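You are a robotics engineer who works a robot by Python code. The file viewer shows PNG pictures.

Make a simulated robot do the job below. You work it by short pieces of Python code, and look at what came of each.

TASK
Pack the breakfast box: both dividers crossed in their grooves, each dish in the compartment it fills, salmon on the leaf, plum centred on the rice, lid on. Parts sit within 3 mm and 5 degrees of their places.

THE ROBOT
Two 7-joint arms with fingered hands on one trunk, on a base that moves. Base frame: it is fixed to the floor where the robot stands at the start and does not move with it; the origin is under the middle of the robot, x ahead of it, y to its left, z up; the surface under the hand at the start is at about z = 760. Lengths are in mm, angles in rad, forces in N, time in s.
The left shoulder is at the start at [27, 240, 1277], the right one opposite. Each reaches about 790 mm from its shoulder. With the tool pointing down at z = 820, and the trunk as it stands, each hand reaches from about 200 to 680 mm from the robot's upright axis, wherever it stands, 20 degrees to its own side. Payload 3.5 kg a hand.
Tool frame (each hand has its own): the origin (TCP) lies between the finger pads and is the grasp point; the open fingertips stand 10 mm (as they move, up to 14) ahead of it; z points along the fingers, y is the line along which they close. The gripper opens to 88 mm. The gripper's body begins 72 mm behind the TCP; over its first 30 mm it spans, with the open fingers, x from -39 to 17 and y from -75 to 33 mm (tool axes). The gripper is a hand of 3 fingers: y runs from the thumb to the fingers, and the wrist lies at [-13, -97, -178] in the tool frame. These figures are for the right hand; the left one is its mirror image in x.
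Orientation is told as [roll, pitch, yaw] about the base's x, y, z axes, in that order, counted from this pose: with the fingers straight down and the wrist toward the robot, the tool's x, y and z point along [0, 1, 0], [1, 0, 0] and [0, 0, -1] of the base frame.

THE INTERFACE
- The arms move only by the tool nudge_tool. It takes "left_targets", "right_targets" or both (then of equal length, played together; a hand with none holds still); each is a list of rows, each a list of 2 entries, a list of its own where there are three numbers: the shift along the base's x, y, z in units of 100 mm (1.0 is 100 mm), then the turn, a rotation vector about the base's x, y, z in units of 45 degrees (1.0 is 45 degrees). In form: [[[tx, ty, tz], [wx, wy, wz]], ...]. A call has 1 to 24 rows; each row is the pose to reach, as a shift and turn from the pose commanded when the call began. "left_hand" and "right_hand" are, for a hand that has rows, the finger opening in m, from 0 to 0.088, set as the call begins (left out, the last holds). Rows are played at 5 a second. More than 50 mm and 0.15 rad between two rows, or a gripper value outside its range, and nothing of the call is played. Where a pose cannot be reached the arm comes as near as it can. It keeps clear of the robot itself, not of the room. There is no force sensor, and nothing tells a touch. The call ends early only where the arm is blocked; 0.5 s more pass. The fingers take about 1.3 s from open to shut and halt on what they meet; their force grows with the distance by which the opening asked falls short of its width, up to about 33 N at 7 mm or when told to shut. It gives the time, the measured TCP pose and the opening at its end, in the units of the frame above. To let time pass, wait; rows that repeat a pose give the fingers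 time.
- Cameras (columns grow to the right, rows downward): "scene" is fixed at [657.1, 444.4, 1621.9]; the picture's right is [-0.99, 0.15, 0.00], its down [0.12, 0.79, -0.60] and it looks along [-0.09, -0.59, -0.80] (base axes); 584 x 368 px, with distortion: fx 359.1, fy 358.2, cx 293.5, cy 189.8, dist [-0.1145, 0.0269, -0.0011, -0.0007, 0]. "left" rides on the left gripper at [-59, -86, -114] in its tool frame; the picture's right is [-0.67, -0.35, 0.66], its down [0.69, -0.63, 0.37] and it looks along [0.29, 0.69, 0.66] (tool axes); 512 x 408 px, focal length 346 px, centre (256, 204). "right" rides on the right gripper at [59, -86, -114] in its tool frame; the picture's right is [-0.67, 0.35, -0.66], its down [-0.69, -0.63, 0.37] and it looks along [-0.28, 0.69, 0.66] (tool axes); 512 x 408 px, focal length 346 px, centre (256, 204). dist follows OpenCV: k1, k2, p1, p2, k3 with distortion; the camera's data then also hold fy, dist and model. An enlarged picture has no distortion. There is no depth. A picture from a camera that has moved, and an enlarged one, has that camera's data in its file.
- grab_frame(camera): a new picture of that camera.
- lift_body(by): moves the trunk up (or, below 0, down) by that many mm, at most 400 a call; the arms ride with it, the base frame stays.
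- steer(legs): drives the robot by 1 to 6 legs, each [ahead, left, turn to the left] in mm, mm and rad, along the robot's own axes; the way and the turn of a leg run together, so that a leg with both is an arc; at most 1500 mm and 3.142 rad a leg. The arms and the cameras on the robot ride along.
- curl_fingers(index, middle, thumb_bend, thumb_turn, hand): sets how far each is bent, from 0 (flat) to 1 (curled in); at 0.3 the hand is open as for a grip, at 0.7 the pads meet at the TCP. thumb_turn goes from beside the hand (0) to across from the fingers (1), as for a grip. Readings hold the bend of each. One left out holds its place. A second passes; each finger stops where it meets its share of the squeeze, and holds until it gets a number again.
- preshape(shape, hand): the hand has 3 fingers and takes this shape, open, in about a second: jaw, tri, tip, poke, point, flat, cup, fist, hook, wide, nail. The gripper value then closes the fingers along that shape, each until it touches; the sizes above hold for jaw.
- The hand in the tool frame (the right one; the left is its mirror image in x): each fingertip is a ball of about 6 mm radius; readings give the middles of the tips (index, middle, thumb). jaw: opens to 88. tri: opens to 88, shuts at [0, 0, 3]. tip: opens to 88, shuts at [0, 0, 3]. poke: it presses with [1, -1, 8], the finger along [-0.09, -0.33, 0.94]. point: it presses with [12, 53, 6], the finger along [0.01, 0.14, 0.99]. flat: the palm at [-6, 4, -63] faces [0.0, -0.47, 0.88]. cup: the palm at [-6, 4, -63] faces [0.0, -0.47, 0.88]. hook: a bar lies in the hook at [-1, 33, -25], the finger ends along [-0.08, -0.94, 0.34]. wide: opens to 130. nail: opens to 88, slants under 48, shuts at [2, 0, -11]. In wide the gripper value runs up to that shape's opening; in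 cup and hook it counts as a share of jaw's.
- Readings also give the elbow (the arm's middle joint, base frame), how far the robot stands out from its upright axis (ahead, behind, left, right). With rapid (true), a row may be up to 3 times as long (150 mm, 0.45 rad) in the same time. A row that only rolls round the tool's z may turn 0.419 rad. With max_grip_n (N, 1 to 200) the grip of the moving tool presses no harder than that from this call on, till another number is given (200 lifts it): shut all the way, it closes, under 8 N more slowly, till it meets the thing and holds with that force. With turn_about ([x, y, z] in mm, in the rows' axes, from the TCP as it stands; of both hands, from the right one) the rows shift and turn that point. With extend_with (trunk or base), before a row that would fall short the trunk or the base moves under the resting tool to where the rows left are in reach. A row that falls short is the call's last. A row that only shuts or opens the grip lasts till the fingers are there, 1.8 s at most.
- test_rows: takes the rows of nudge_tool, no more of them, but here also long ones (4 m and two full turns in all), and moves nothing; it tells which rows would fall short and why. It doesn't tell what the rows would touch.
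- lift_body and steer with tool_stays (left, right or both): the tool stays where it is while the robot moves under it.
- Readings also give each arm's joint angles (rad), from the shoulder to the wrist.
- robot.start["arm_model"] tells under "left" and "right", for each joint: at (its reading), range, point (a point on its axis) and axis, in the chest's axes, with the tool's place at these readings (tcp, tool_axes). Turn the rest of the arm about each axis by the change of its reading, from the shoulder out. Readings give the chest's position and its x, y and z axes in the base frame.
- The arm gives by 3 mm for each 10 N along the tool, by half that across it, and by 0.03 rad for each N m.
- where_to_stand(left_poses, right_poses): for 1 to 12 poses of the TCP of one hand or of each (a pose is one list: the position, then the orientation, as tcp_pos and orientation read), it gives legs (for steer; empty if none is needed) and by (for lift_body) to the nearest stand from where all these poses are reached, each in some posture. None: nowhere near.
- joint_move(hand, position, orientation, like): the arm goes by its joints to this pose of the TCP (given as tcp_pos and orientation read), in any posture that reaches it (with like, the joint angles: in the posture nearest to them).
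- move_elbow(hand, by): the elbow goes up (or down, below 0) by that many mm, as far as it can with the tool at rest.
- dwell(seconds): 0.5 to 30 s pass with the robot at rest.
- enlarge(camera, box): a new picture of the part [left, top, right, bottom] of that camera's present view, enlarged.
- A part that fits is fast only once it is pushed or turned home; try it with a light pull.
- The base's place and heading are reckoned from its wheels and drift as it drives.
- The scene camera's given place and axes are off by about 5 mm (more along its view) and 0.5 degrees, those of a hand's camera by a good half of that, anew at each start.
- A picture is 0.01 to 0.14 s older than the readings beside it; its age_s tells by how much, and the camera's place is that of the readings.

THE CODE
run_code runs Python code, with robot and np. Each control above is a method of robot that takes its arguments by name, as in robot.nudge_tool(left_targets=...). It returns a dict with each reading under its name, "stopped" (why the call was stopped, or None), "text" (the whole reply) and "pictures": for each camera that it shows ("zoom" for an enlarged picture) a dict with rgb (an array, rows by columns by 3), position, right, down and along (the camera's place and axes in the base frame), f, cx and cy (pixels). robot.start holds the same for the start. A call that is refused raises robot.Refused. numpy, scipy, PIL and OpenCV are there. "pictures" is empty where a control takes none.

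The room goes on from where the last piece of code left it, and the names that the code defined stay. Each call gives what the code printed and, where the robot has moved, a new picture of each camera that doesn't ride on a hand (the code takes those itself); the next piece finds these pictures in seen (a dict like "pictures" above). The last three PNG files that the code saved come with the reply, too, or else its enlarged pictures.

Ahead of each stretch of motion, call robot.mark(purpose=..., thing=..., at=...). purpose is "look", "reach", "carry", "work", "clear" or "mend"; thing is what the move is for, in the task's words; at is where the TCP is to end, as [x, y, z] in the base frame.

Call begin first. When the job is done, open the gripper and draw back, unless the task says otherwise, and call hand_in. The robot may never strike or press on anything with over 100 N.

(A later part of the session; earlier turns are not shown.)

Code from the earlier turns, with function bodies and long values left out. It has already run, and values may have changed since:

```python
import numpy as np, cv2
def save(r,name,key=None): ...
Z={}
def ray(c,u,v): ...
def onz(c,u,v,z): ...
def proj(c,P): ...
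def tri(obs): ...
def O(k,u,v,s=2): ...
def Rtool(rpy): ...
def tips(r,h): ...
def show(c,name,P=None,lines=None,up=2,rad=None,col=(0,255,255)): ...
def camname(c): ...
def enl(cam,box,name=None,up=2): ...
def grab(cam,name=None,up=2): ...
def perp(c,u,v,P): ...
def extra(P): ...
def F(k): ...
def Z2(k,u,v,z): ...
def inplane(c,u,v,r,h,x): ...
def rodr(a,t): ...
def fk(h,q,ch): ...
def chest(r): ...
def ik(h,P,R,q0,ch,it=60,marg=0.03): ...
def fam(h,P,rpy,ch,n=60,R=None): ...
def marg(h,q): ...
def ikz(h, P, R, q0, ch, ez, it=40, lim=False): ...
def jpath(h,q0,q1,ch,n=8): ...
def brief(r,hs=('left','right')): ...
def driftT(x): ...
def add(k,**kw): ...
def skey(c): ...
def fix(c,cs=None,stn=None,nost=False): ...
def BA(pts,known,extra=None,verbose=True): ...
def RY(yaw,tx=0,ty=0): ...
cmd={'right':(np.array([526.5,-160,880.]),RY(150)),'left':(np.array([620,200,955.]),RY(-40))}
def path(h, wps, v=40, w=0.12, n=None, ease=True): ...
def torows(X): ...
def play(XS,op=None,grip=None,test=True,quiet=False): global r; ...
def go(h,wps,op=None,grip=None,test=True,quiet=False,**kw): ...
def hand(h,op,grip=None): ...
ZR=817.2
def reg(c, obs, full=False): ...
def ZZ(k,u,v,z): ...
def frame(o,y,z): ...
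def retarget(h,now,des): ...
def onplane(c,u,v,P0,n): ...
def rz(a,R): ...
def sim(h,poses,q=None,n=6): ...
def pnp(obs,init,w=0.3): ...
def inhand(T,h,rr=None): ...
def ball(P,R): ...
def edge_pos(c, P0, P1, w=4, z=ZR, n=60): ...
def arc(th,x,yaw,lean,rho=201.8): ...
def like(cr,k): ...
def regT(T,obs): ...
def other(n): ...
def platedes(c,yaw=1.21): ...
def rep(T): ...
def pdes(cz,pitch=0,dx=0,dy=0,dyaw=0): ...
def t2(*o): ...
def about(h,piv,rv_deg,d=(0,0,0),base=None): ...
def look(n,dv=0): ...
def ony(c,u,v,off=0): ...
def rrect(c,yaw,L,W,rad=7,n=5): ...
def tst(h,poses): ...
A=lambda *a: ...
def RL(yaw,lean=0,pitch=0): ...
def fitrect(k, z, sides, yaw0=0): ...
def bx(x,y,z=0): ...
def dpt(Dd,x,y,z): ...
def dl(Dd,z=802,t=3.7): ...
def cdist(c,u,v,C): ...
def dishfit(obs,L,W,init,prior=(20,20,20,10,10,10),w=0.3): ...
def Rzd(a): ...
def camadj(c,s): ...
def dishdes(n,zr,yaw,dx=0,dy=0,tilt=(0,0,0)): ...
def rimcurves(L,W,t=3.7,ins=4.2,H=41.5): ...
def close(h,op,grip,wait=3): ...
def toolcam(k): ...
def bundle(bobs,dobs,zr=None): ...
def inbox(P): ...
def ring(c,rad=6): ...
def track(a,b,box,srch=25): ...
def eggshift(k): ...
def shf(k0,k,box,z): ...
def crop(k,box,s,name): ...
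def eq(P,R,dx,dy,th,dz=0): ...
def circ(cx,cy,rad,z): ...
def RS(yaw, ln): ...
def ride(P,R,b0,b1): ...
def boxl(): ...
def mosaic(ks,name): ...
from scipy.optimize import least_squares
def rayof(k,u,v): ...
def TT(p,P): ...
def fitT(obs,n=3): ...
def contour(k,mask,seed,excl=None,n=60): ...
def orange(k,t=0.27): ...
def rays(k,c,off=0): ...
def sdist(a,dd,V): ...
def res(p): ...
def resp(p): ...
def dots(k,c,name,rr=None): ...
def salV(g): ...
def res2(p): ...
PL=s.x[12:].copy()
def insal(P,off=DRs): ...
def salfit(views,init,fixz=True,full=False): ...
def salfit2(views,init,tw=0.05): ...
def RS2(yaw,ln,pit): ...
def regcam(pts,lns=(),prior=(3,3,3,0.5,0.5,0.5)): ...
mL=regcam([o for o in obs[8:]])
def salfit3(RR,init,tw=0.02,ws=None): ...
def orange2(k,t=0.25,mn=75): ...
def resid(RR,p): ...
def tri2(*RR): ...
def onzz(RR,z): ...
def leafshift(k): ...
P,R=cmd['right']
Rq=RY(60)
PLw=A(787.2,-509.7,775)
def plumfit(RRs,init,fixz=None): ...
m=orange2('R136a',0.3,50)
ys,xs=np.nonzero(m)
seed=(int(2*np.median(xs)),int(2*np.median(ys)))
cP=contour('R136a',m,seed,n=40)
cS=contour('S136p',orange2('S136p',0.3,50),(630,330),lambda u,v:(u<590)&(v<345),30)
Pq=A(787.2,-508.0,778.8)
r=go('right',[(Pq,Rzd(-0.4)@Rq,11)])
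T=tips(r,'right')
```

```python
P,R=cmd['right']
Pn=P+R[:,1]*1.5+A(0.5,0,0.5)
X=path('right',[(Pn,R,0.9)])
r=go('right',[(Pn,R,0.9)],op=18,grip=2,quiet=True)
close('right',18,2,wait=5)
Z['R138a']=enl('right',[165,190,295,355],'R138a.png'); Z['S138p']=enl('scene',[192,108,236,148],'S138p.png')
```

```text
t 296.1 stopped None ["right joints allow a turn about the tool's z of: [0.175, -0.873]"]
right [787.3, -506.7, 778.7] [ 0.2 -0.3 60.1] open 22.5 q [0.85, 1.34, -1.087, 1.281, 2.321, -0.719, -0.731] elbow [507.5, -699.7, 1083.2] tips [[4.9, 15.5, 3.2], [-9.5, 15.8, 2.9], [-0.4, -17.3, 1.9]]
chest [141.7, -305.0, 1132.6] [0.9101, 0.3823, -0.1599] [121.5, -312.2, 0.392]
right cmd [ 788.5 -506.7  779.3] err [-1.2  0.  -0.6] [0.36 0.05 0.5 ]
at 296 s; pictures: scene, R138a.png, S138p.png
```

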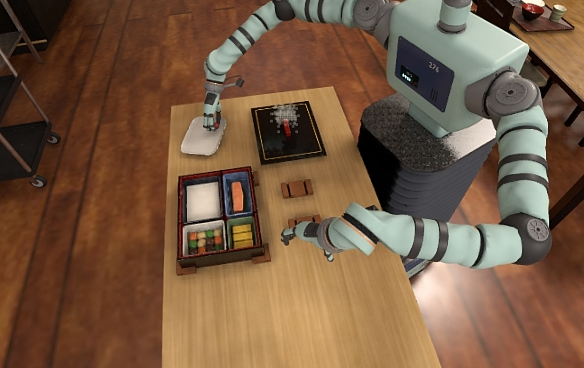

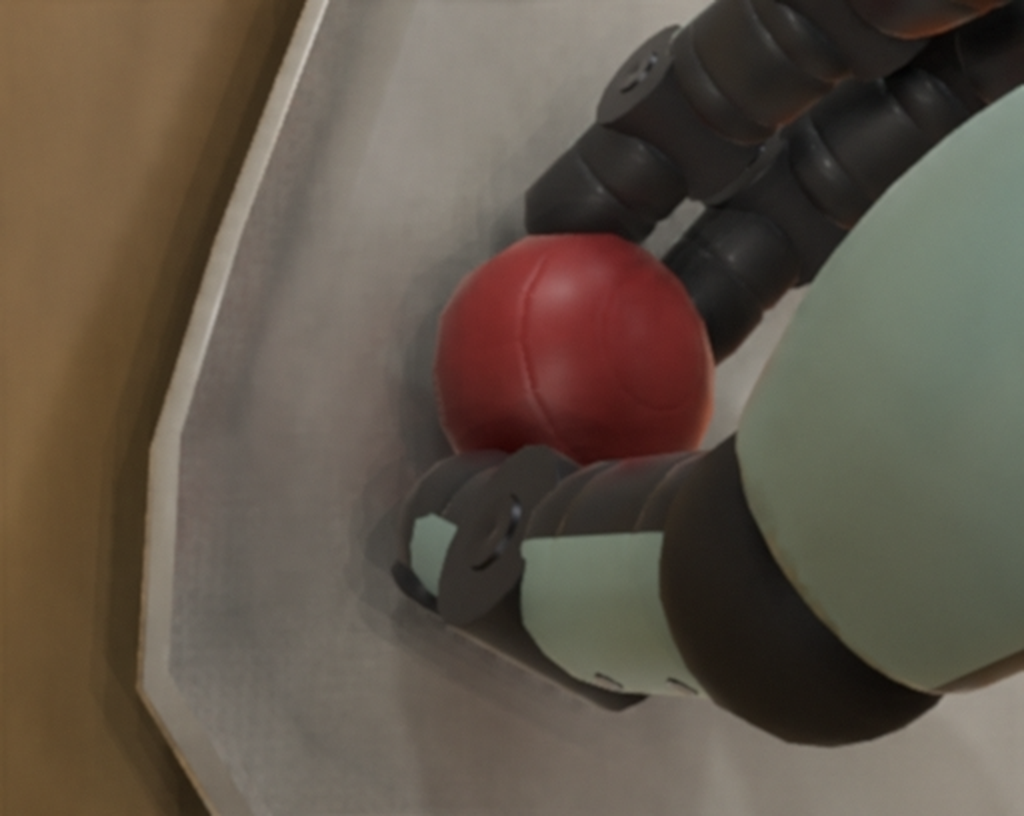

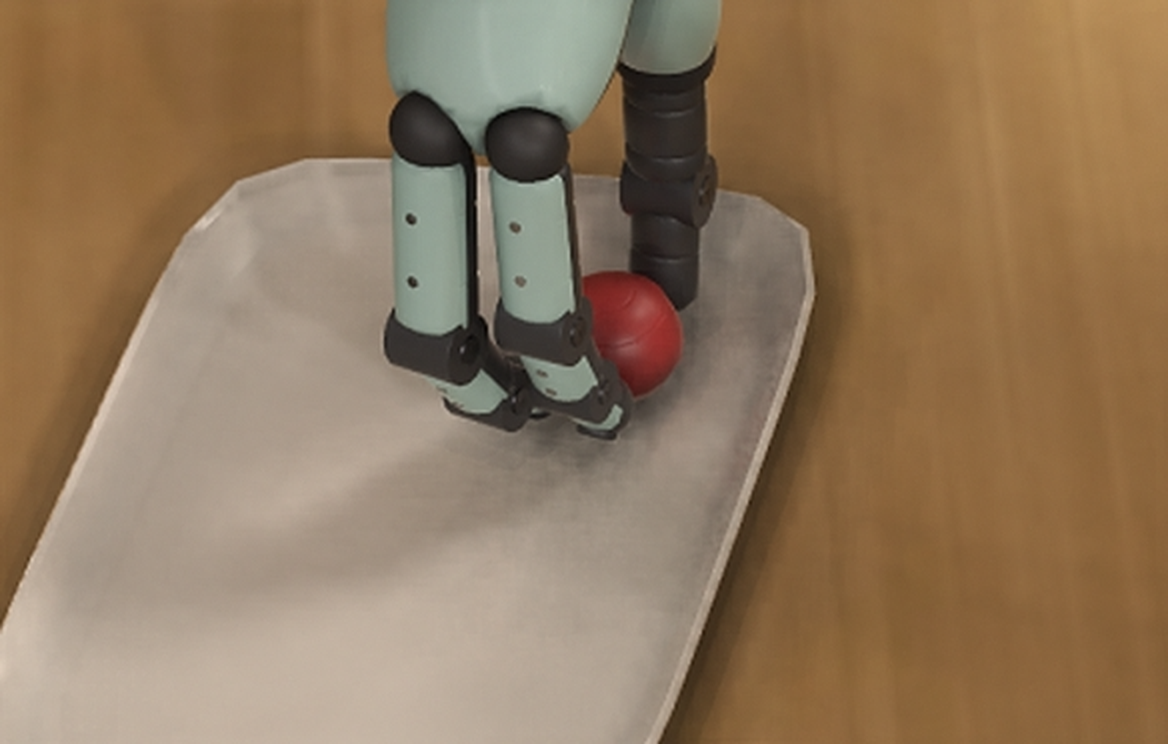

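```python
robot.mark(purpose='carry',thing='plum',at=[826,-178,803])
P,R=cmd['right']
r=go('right',[(P+A(0,0,16),R,5)])
Z['R139a']=enl('right',[165,190,295,355],'R139a.png'); Z['S139p']=enl('scene',[192,108,236,148],'S139p.png')
print(track(Z['R138a'],Z['R139a'],(480,270,690,430)))
```

```text
t 297.2 stopped None ["right joints allow a turn about the tool's z of: [0.175, -1.047]"]
right [784.9, -506.6, 795.6] [ 0.1 -0.3 60.1] open 22.5 q [0.862, 1.377, -1.086, 1.321, 2.316, -0.731, -0.695] elbow [503.7, -705.1, 1095.7] tips [[4.9, 15.5, 3.2], [-9.5, 15.8, 2.9], [-0.4, -17.3, 1.9]]
chest [141.6, -305.0, 1132.6] [0.9101, 0.3824, -0.1597] [121.5, -312.2, 0.392]
right cmd [ 788.5 -506.7  795.3] err [-3.6  0.1  0.3] [ 0.31 -0.04  0.5 ]
(np.float64(-0.06940340995788574), np.float64(-0.22109366953372955), np.float32(0.9858664))
at 297 s; pictures: scene, R139a.png, S139p.png
```

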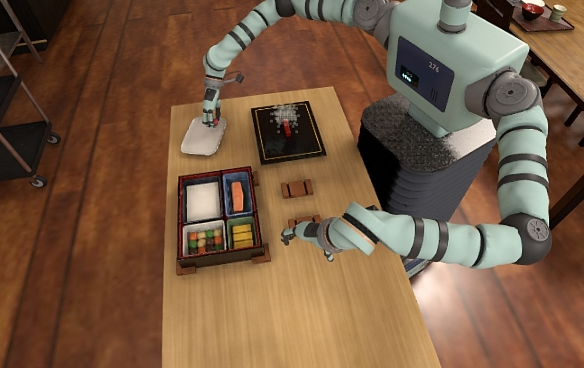

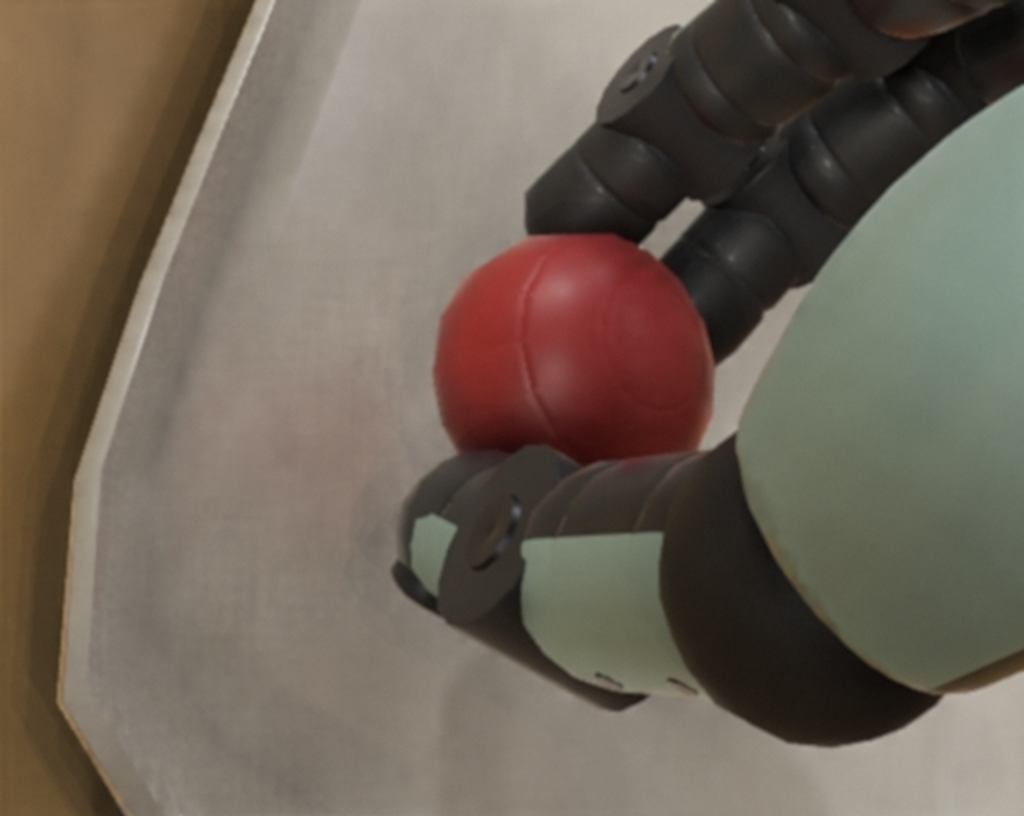

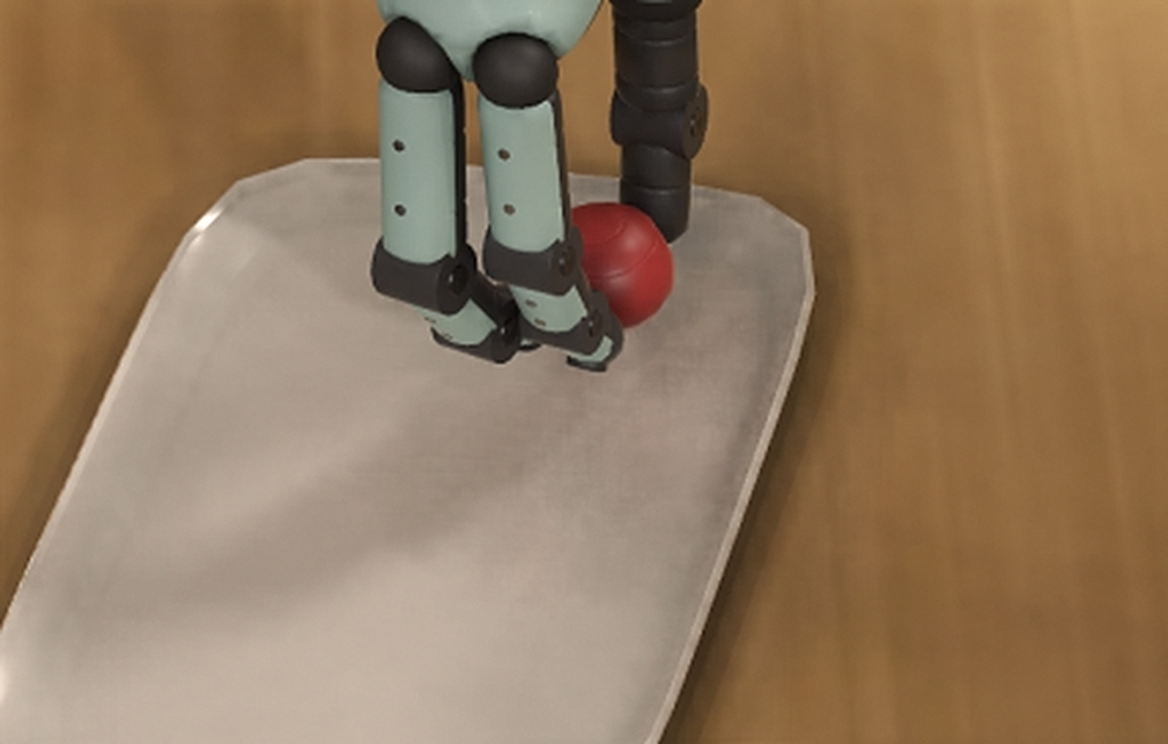

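```python
P,R=cmd['right']
Rr=Rzd(-4)@R
RC=bx(42.5,-49.9,799.2)
Pr=RC+A(0.5,1.5,0)-Rr@A(-1.5,0,3.5)
print(Pr)
robot.mark(purpose='carry',thing='plum',at=[float(v) for v in Pr])
r=go('right',[(P+A(6,45,50),R,28),(A(812,-310,856),Rr,42),(Pr+A(-2,-22,48),Rr,40),(Pr+A(0,0,15),Rr,18)])
Z['R140']=grab('right','R140.png'); Z['S140']=enl('scene',[176,165,230,228],'S140.png'); Z['L140']=enl('left',[195,0,315,120],'L140.png')
```

```text
[ 826.86640861 -176.6907177   802.7       ]
t 300.6 stopped None ["right joints allow a turn about the tool's z of: [1.396, -0.175]"]
right [824.2, -176.7, 818.8] [ 0.3 -0.3 56.1] open 20.8 q [1.393, 0.604, -1.323, 0.792, 1.836, -0.777, 0.016] elbow [576.0, -459.0, 1072.8] tips [[4.9, 15.5, 3.2], [-9.5, 15.8, 2.9], [1.2, -17.0, 3.6]]
chest [141.9, -304.3, 1135.2] [0.9103, 0.3823, -0.1586] [121.5, -312.2, 0.392]
right cmd [ 826.9 -176.7  817.7] err [-2.7 -0.   1.1] [0.48 0.09 0.49]
at 301 s; pictures: scene, R140.png, S140.png, L140.png
```

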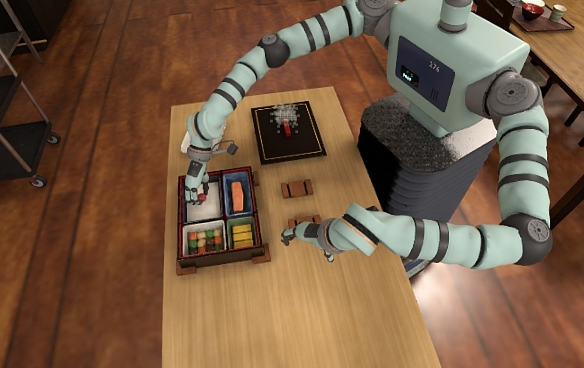

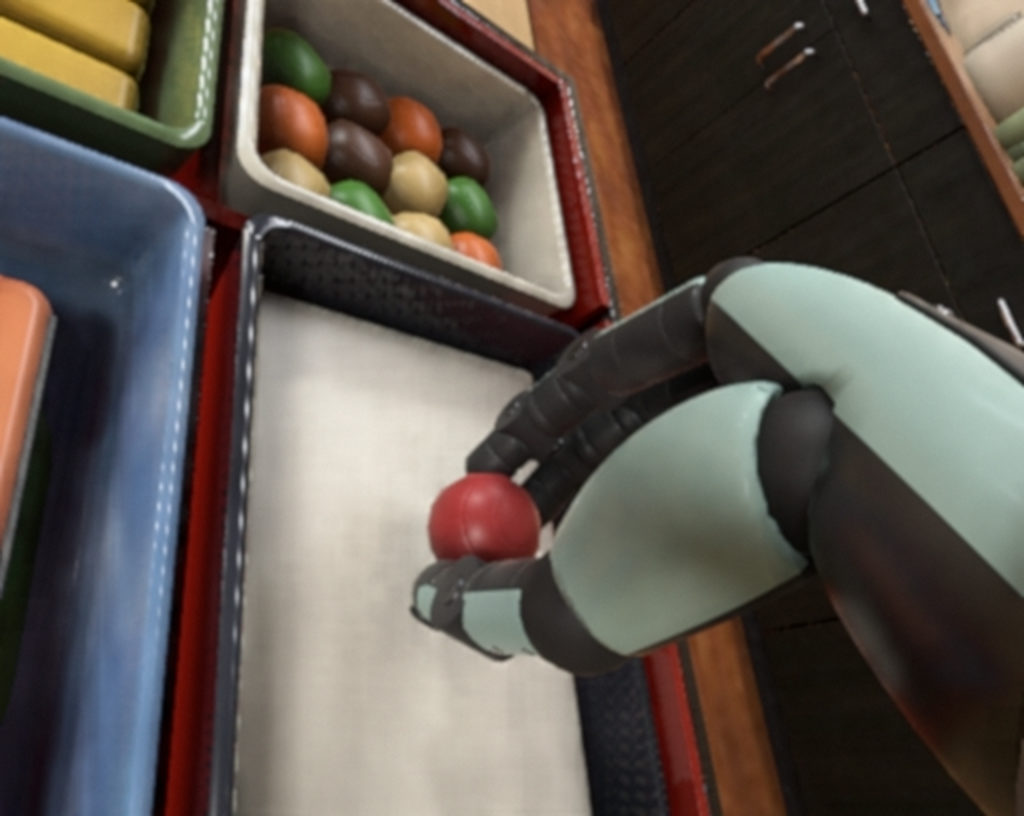

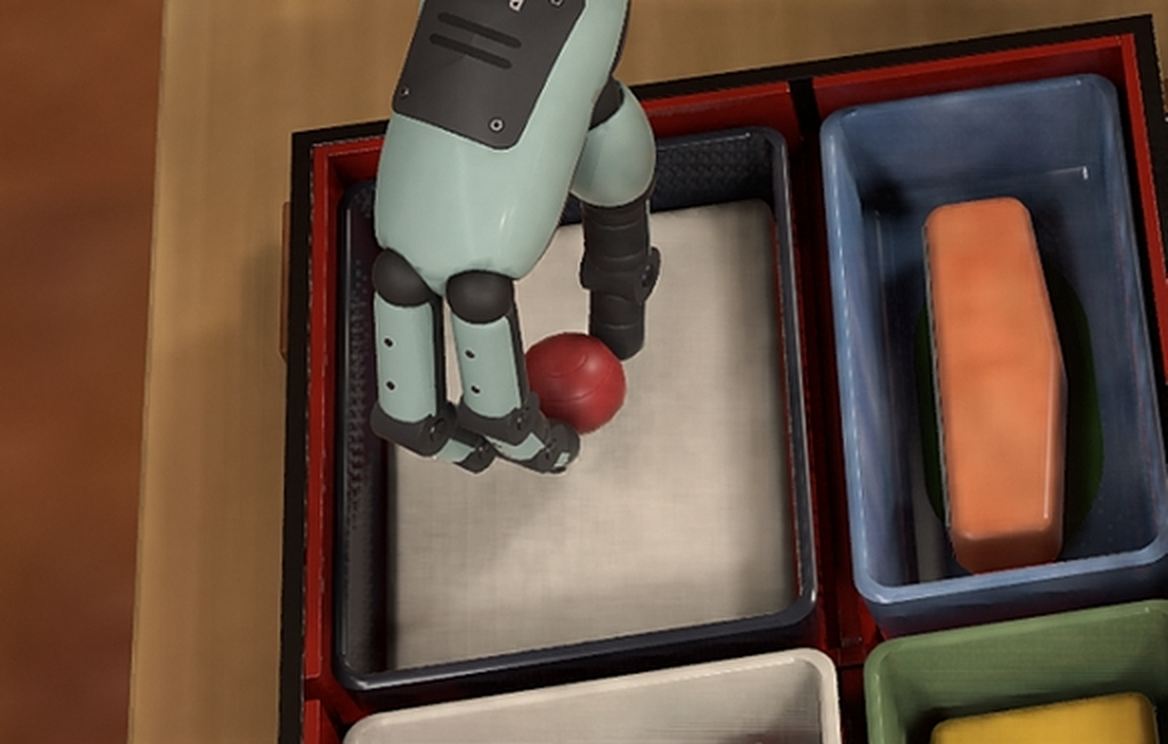

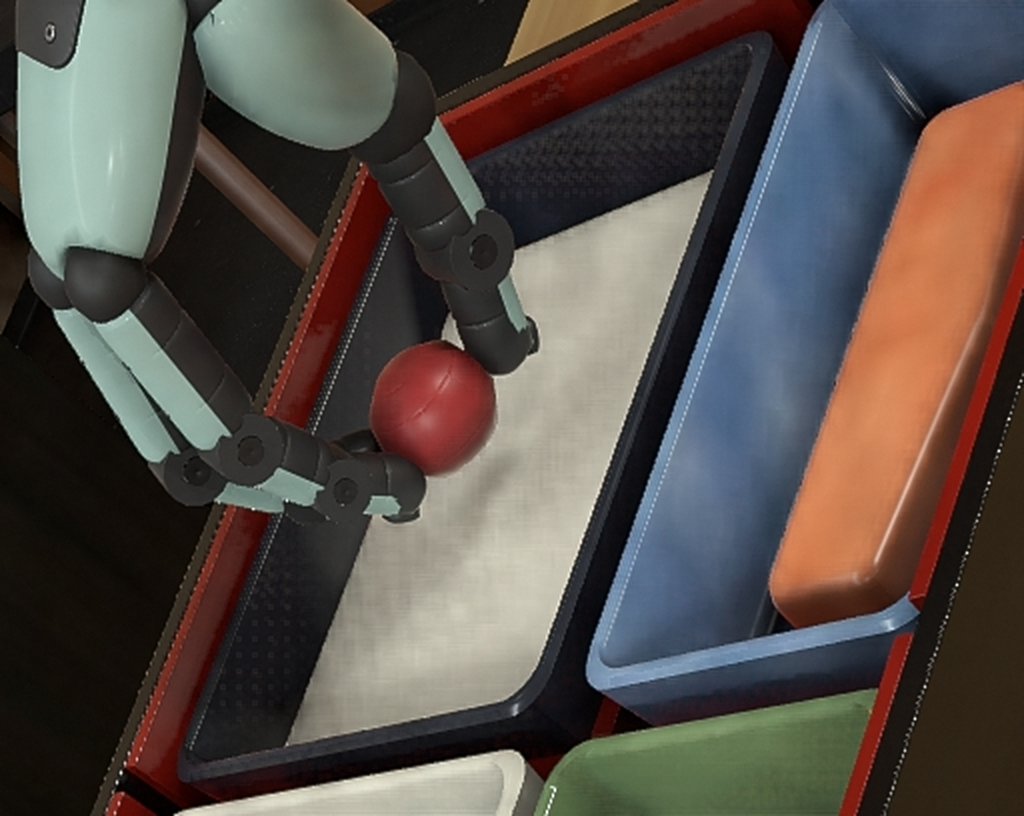

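```python
Z['R140b']=enl('right',[230,10,330,175],'R140b.png'); Z['R140a']=enl('right',[165,190,295,355],'R140a.png'); Z['R140c']=enl('right',[60,40,290,408],'R140c.png')
```

```text
at 301 s; pictures: R140b.png, R140a.png, R140c.png
```

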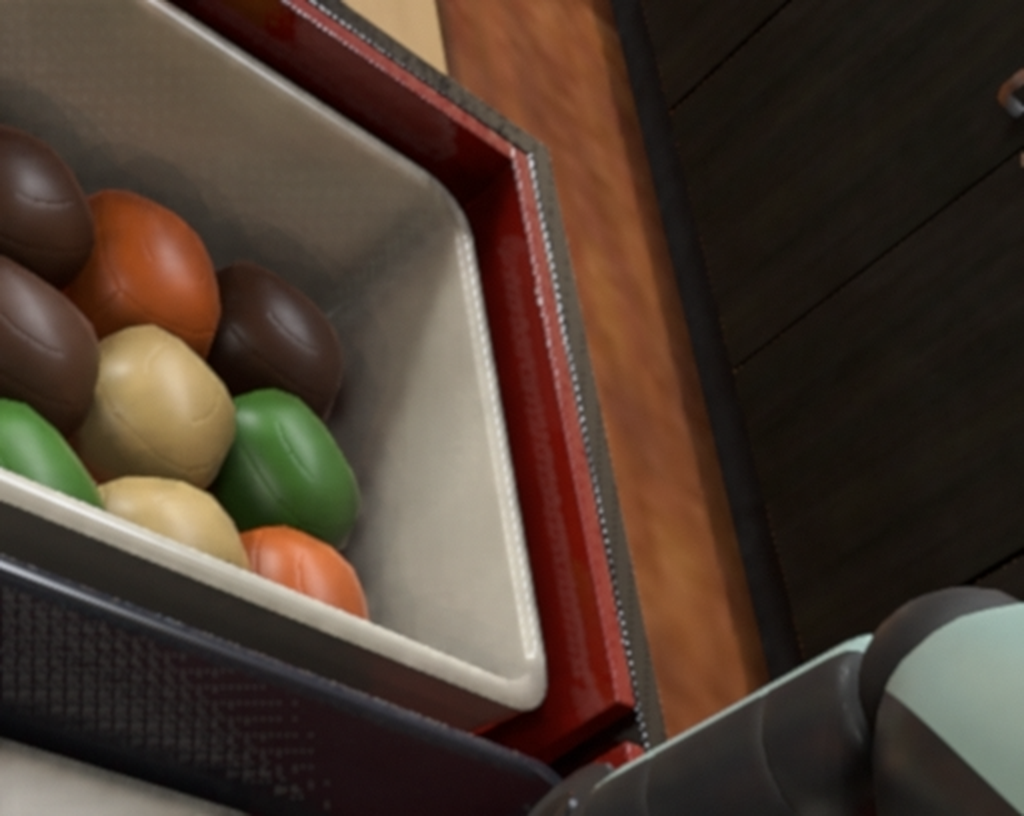

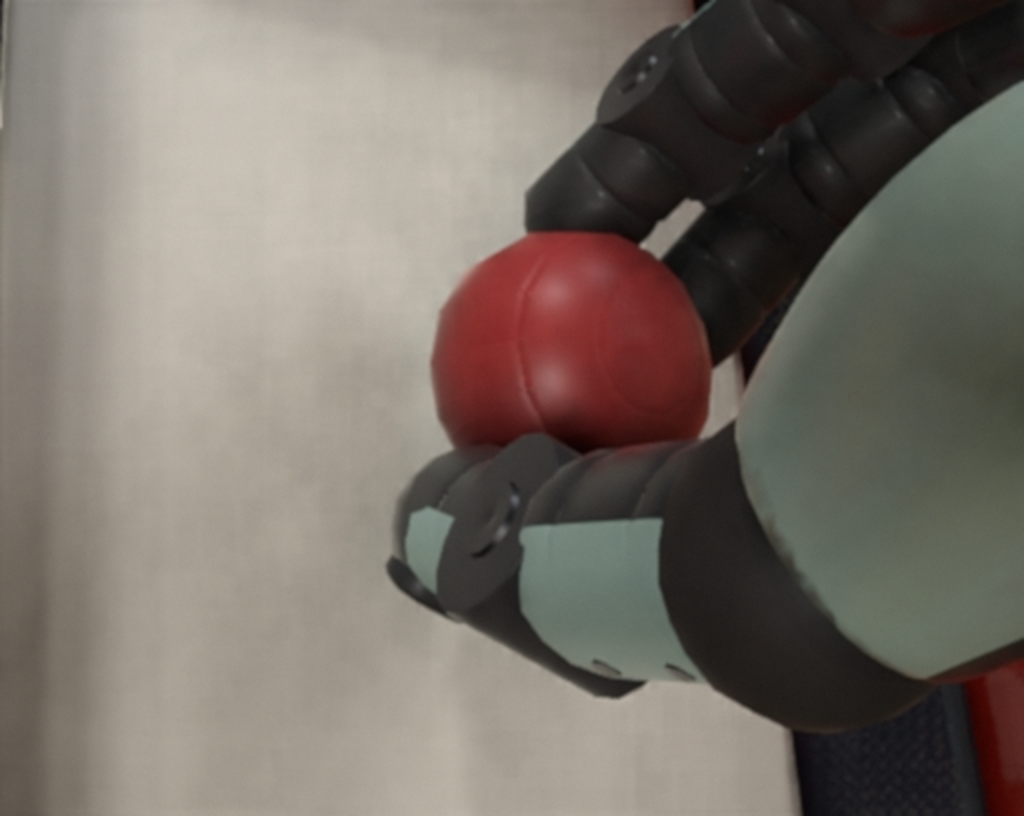

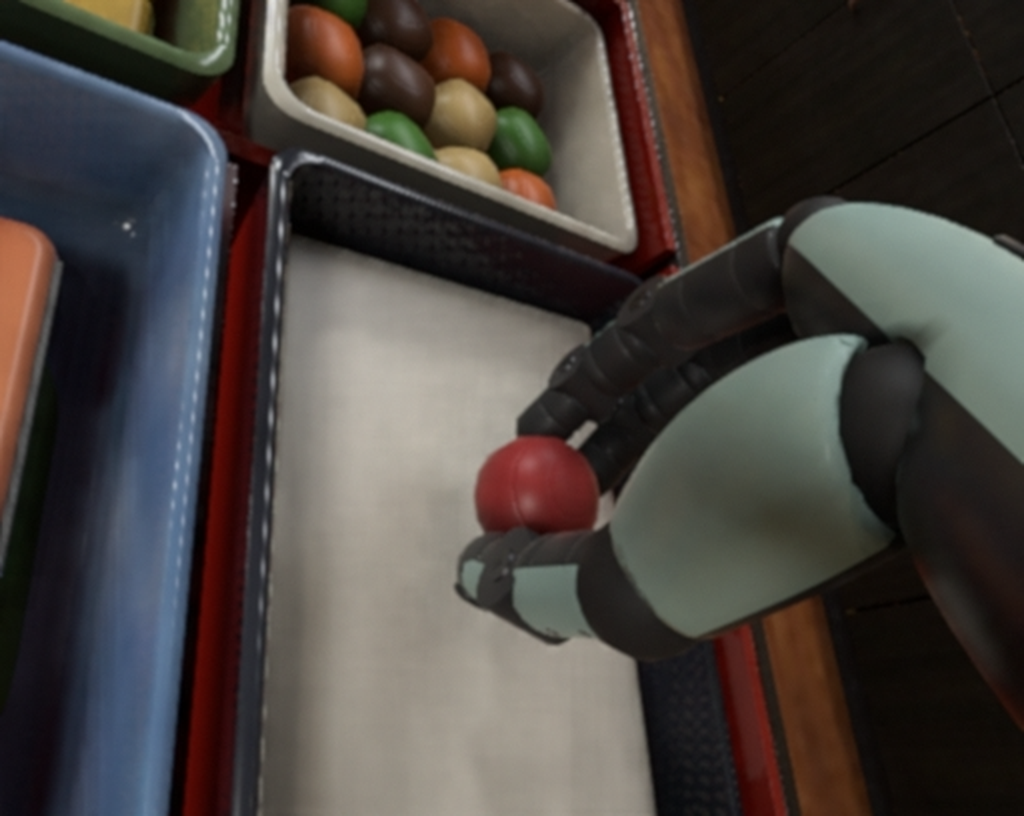

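```python
mR4=regcam([('R140b',513,152,(98.35,128.35,ZR)),('R140b',547,147,(106.8,136.6,ZR)),('R140b',620,723,(98.35,28.3,ZR))],
   [('R140c',640,665,(89.9,-100,790),(89.9,0,790)),('R140c',655,810,(89.9,-100,790),(89.9,0,790)),('R140c',300,236,(0,17.8,790),(80,17.8,790)),('R140c',580,322,(0,17.8,790),(80,17.8,790)),
    ('R140c',152,810,(-20.9,-100,809),(-20.9,0,809)) if False else ('R140b',285,3,(0,128.35,ZR),(90,128.35,ZR))],prior=(3,3,3,0.15,0.15,0.15))
cR=contour('R140a',orange2('R140a',0.3,60),(570,340),lambda u,v:(v>425),30)
cS=contour('S140',orange2('S140',0.3,50),(585,380),lambda u,v:(u<580)&(v>385)|(u<532),30)
cL=contour('L140',orange2('L140',0.3,45),(435,405),lambda u,v:(u<428)&(v>448),30)
RRp=[mR4(*rays('R140a',cR)),rays('S140',cS),mL(*rays('L140',cL))]
for ii in [(0,1,2),(1,2),(0,1),(0,2)]:
    x=plumfit([RRp[i] for i in ii],RC+A(0,0,15)); print(ii,inbox(x).round(1))
```

```text
regcam [ 2.14  1.39  0.1   0.07  0.11 -0.15] max res 0.85
plum [ 826.11 -175.32  816.95] res 0.62 8.9
(0, 1, 2) [ 41.1 -46.2 816.9]
plum [ 826.52 -176.12  816.2 ] res 0.45 1.57
(1, 2) [ 41.5 -47.  816.2]
plum [ 826.09 -175.29  817.32] res 0.51 8.75
(0, 1) [ 41.1 -46.1 817.3]
plum [ 826.58 -174.8   816.09] res 0.69 8.65
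(0, 2) [ 41.6 -45.6 816.1]
at 301 s; pictures: none, as the robot has not moved
```

```python
P,R=cmd['right']
dd=bx(1.1,-3.2,0)-bx(0,0,0)
r=go('right',[(P+dd+A(0,0,-6),R,6),(P+dd+A(0,0,-14),R,5)])
Z['R141']=grab('right','R141.png'); Z['S141']=enl('scene',[176,165,230,228],'S141.png'); Z['L141']=enl('left',[195,0,315,120],'L141.png')
cS=contour('S141',orange2('S141',0.3,40),(595,420),lambda u,v:(u<590)&(v>420)|(u<545),30)
cL=contour('L141',orange2('L141',0.3,35),(480,435),lambda u,v:(u<475)&(v>475),30)
RRp=[rays('S141',cS),mL(*rays('L141',cL))]
x=plumfit(RRp,RC+A(0,0,3)); print(inbox(x).round(1))
dots('S141',cS,'S141.png'); dots('L141',cL,'L141.png')
```

```text
t 301.7 stopped None ["right joints allow a turn about the tool's z of: [0.0, -0.175]"]
right [826.5, -181.0, 804.9] [ 0.3 -0.2 56.1] open 20.8 q [1.367, 0.581, -1.304, 0.744, 1.847, -0.764, -0.042] elbow [569.0, -456.3, 1063.3] tips [[4.9, 15.5, 3.2], [-9.5, 15.8, 2.9], [1.2, -17.0, 3.6]]
chest [141.9, -304.4, 1135.2] [0.9103, 0.3823, -0.1586] [121.5, -312.2, 0.392]
right cmd [ 828.  -179.9  803.7] err [-1.5 -1.1  1.2] [0.38 0.16 0.49]
plum [ 828.58 -180.36  801.91] res 0.39 1.41
[ 43.4 -51.2 801.9]
at 302 s; pictures: scene, R141.png, S141.png, L141.png
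```

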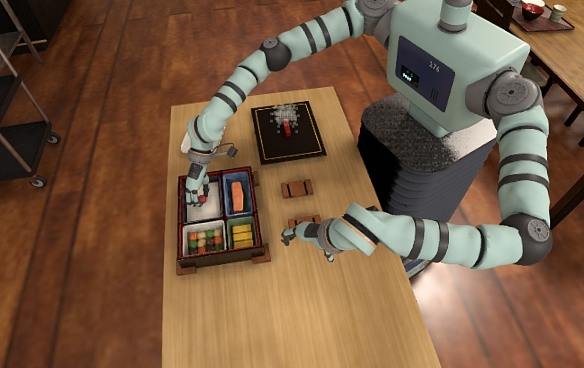

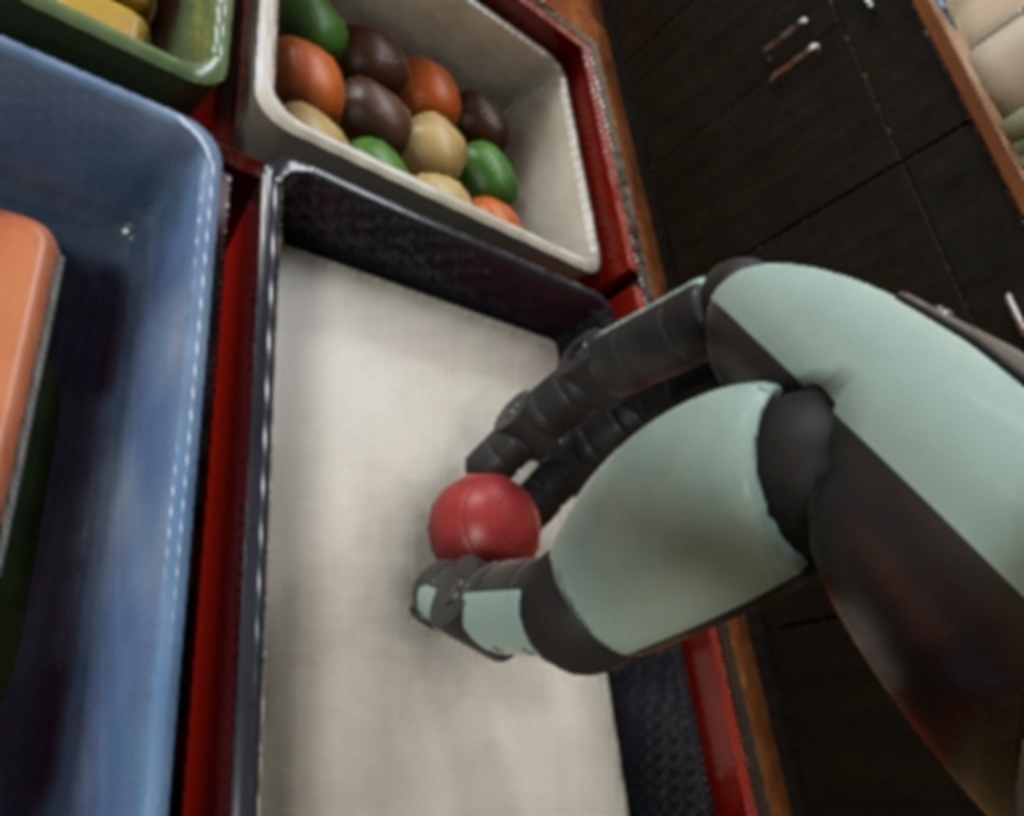

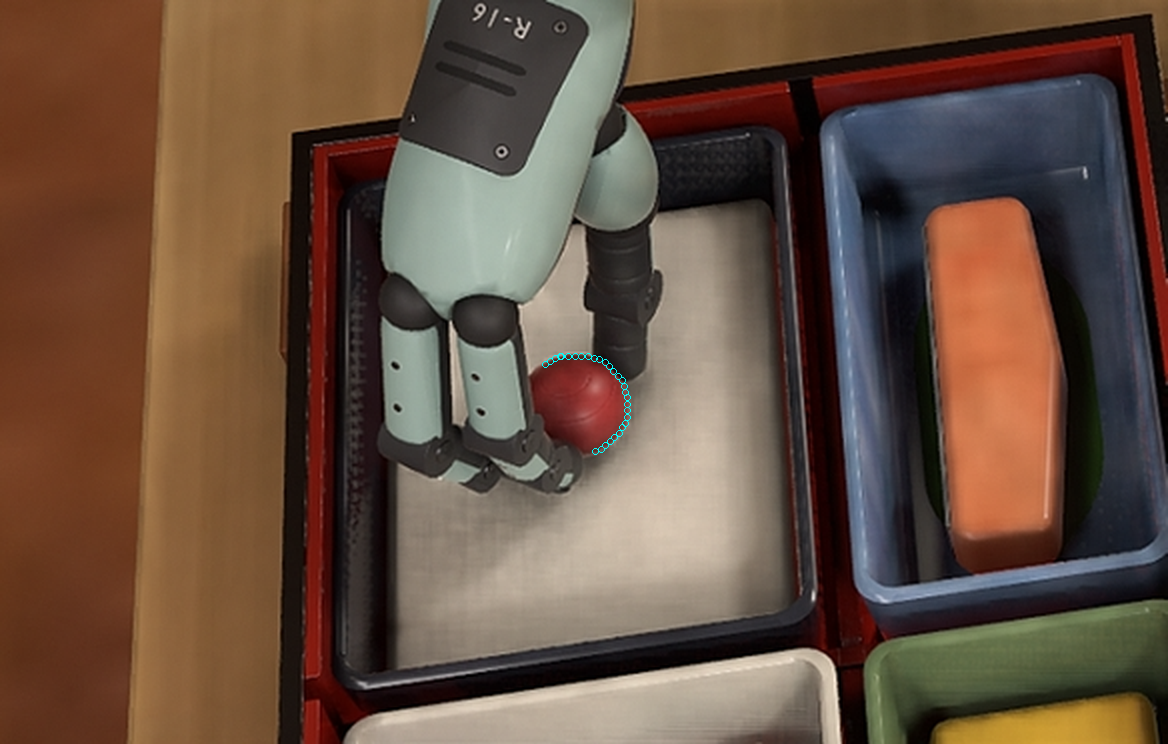

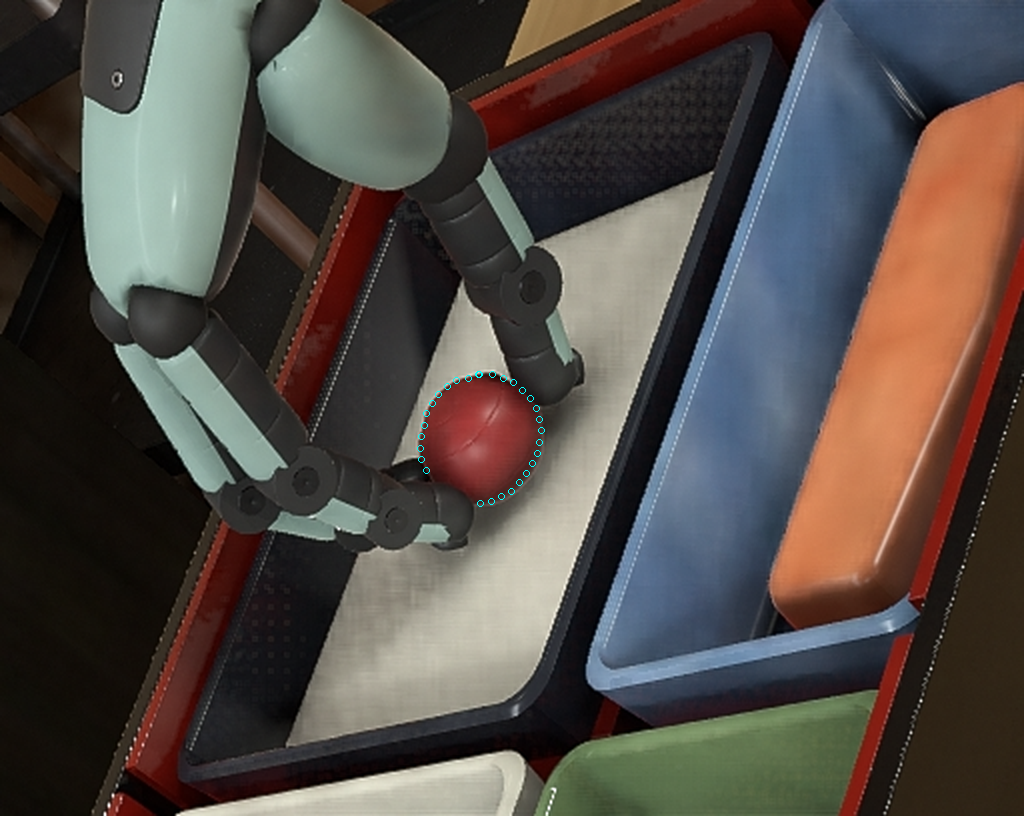

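```python
P,R=cmd['right']
dd=bx(-0.8,0.6,0)-bx(0,0,0)
r=go('right',[(P+dd+A(0,0,-3.2),R,1.5)])
Z['R142a']=enl('right',[165,190,295,355],'R142a.png'); Z['S142']=enl('scene',[176,165,230,228],'S142.png'); Z['L142']=enl('left',[195,0,315,120],'L142.png')
cS=contour('S142',orange2('S142',0.3,40),(598,425),lambda u,v:(u<592)&(v>425)|(u<548),30)
cL=contour('L142',orange2('L142',0.3,35),(492,445),lambda u,v:(u<490)&(v>485),30)
RRp=[rays('S142',cS),mL(*rays('L142',cL))]
x=plumfit(RRp,RC); print(inbox(x).round(1)); print(track(Z['R140a'],Z['R142a'],(470,260,690,420)))
```

```text
t 302.5 stopped None ["right joints allow a turn about the tool's z of: [0.0, -0.175]"]
right [826.3, -180.8, 802.2] [ 0.3 -0.3 56.1] open 20.8 q [1.365, 0.571, -1.3, 0.73, 1.845, -0.761, -0.049] elbow [572.3, -451.2, 1063.9] tips [[4.9, 15.5, 3.2], [-9.5, 15.8, 2.9], [1.2, -17.0, 3.6]]
chest [141.4, -304.5, 1135.3] [0.9104, 0.3823, -0.158] [121.5, -312.2, 0.392]
right cmd [ 827.2 -179.3  800.5] err [-0.9 -1.5  1.7] [0.48 0.09 0.49]
plum [ 827.99 -179.11  800.64] res 0.39 1.34
[ 42.9 -50.  800.6]
(np.float64(6.335411638021469), np.float64(-3.613376408815384), np.float32(0.9782616))
at 303 s; pictures: scene, R142a.png, S142.png, L142.png
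```

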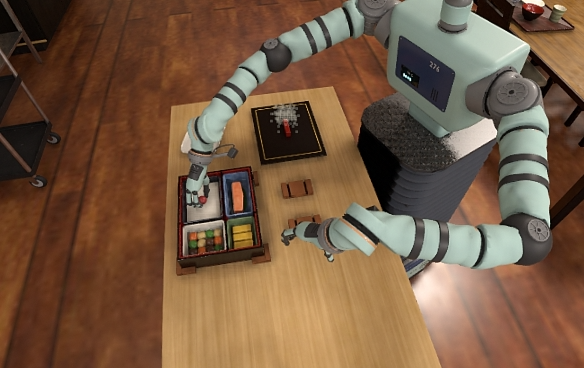

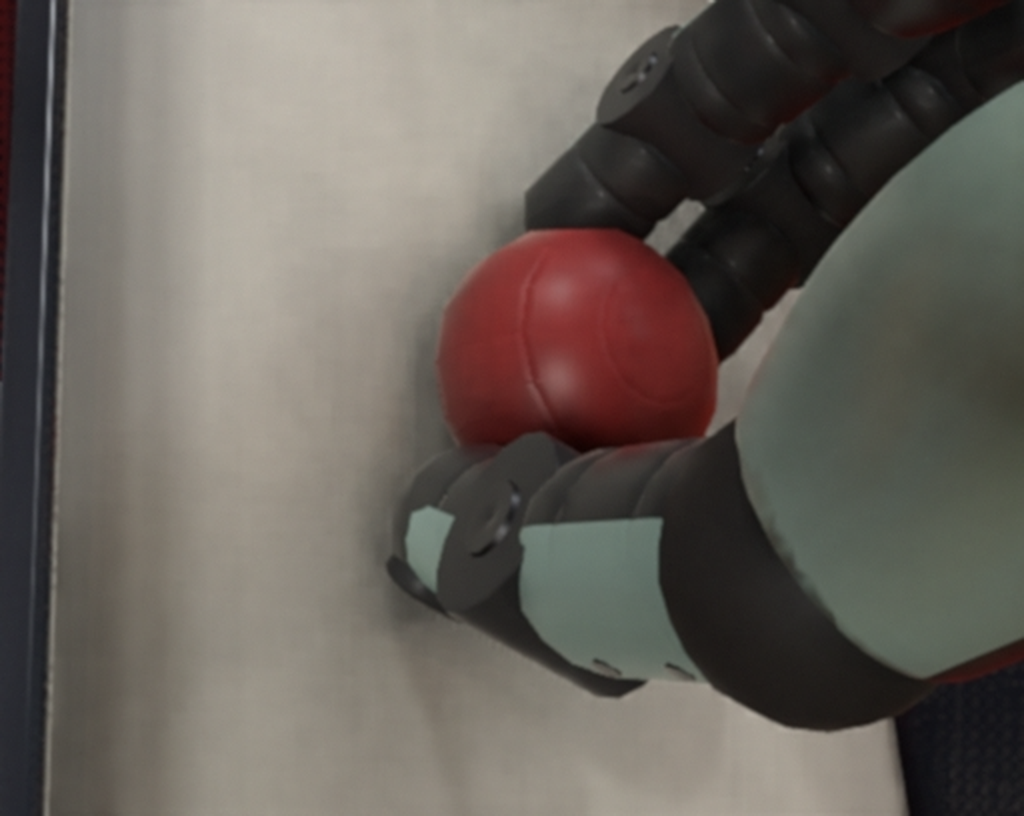

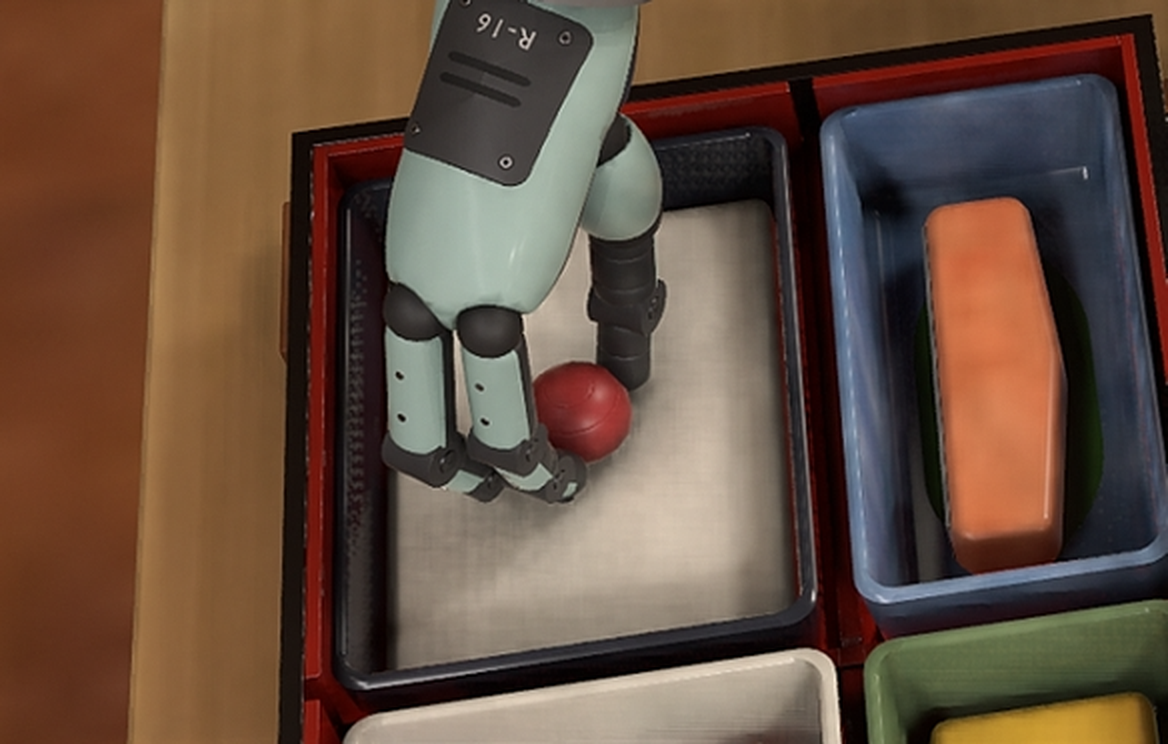

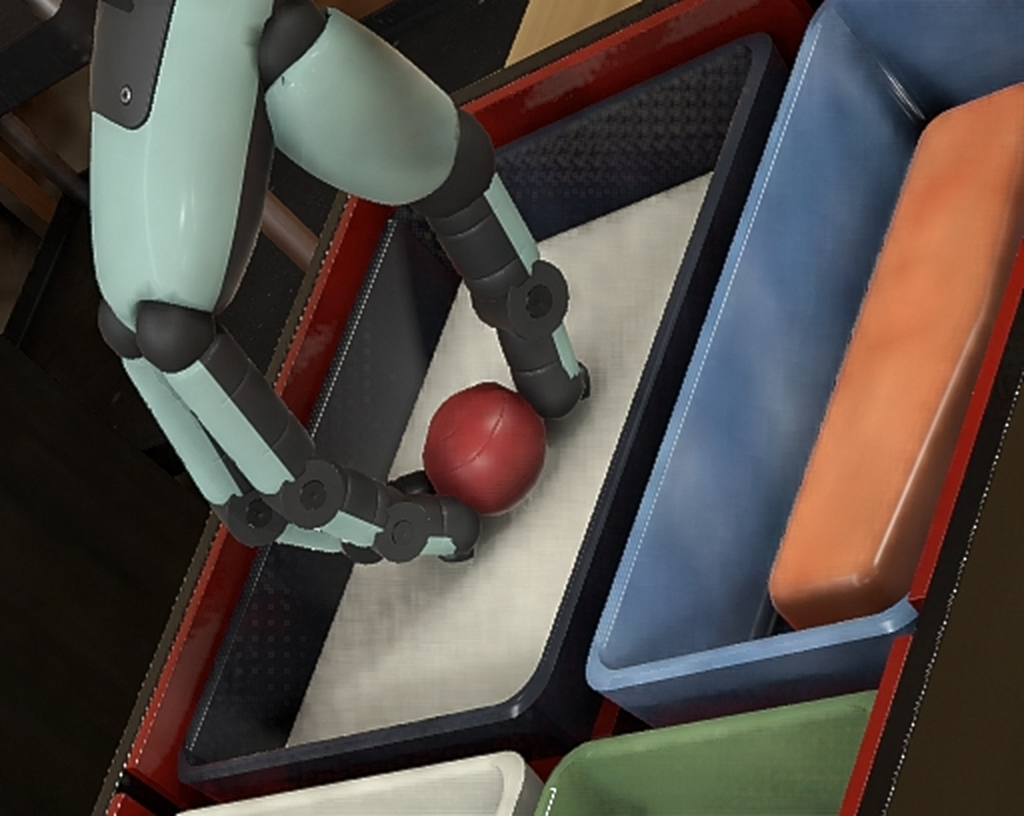

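```python
P,R=cmd['right']
robot.mark(purpose='clear',thing='plum',at=[float(v) for v in P+A(0,0,70)])
r=go('right',[(P+A(0,0,0.8),R,0.2)],op=44,quiet=True)
print(r['right_opening'],r['right_fingertips'])
r=go('right',[(P+A(0,0,22),R,9),(P+A(-20,-55,72),R,26)])
Z['R143']=grab('right','R143.png'); Z['S143']=enl('scene',[176,165,230,228],'S143.png'); Z['L143']=enl('left',[195,0,315,120],'L143.png')
cS=contour('S143',orange2('S143',0.3,40),(590,415),None,30)
cL=contour('L143',orange2('L143',0.3,35),(487,445),None,30)
RRp=[rays('S143',cS),mL(*rays('L143',cL))]
x=plumfit(RRp,RC); print(inbox(x).round(1)); print('rice dish',shf('S108b','S143',(330,620,420,700),809),shf('S108b','S143',(740,560,825,640),809))
```

```text
45.8 [[4.8, 28.0, 3.3], [-8.9, 29.2, 2.6], [-0.5, -29.7, 3.3]]
t 306.4 stopped None ["right joints allow a turn about the tool's z of: [2.094, -0.698]"]
right [805.8, -233.5, 871.9] [ 0.3 -0.3 56.1] open 43.7 q [1.436, 0.923, -1.389, 1.229, 1.784, -0.791, 0.237] elbow [583.0, -544.1, 1117.7] tips [[4.8, 28.0, 3.3], [-8.9, 28.1, 2.8], [0.5, -27.9, 2.8]]
chest [141.6, -304.5, 1133.8] [0.9102, 0.3822, -0.1596] [121.5, -312.2, 0.392]
right cmd [ 807.2 -234.3  872.5] err [-1.4  0.8 -0.6] [0.4  0.08 0.49]
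plum [ 828.43 -177.91  800.66] res 0.39 1.41
[ 43.4 -48.8 800.7]
rice dish (array([-0.1,  0. ,  0. ]), 0.996) (array([0., 0., 0.]), 0.996)
at 306 s; pictures: scene, R143.png, S143.png, L143.png
```

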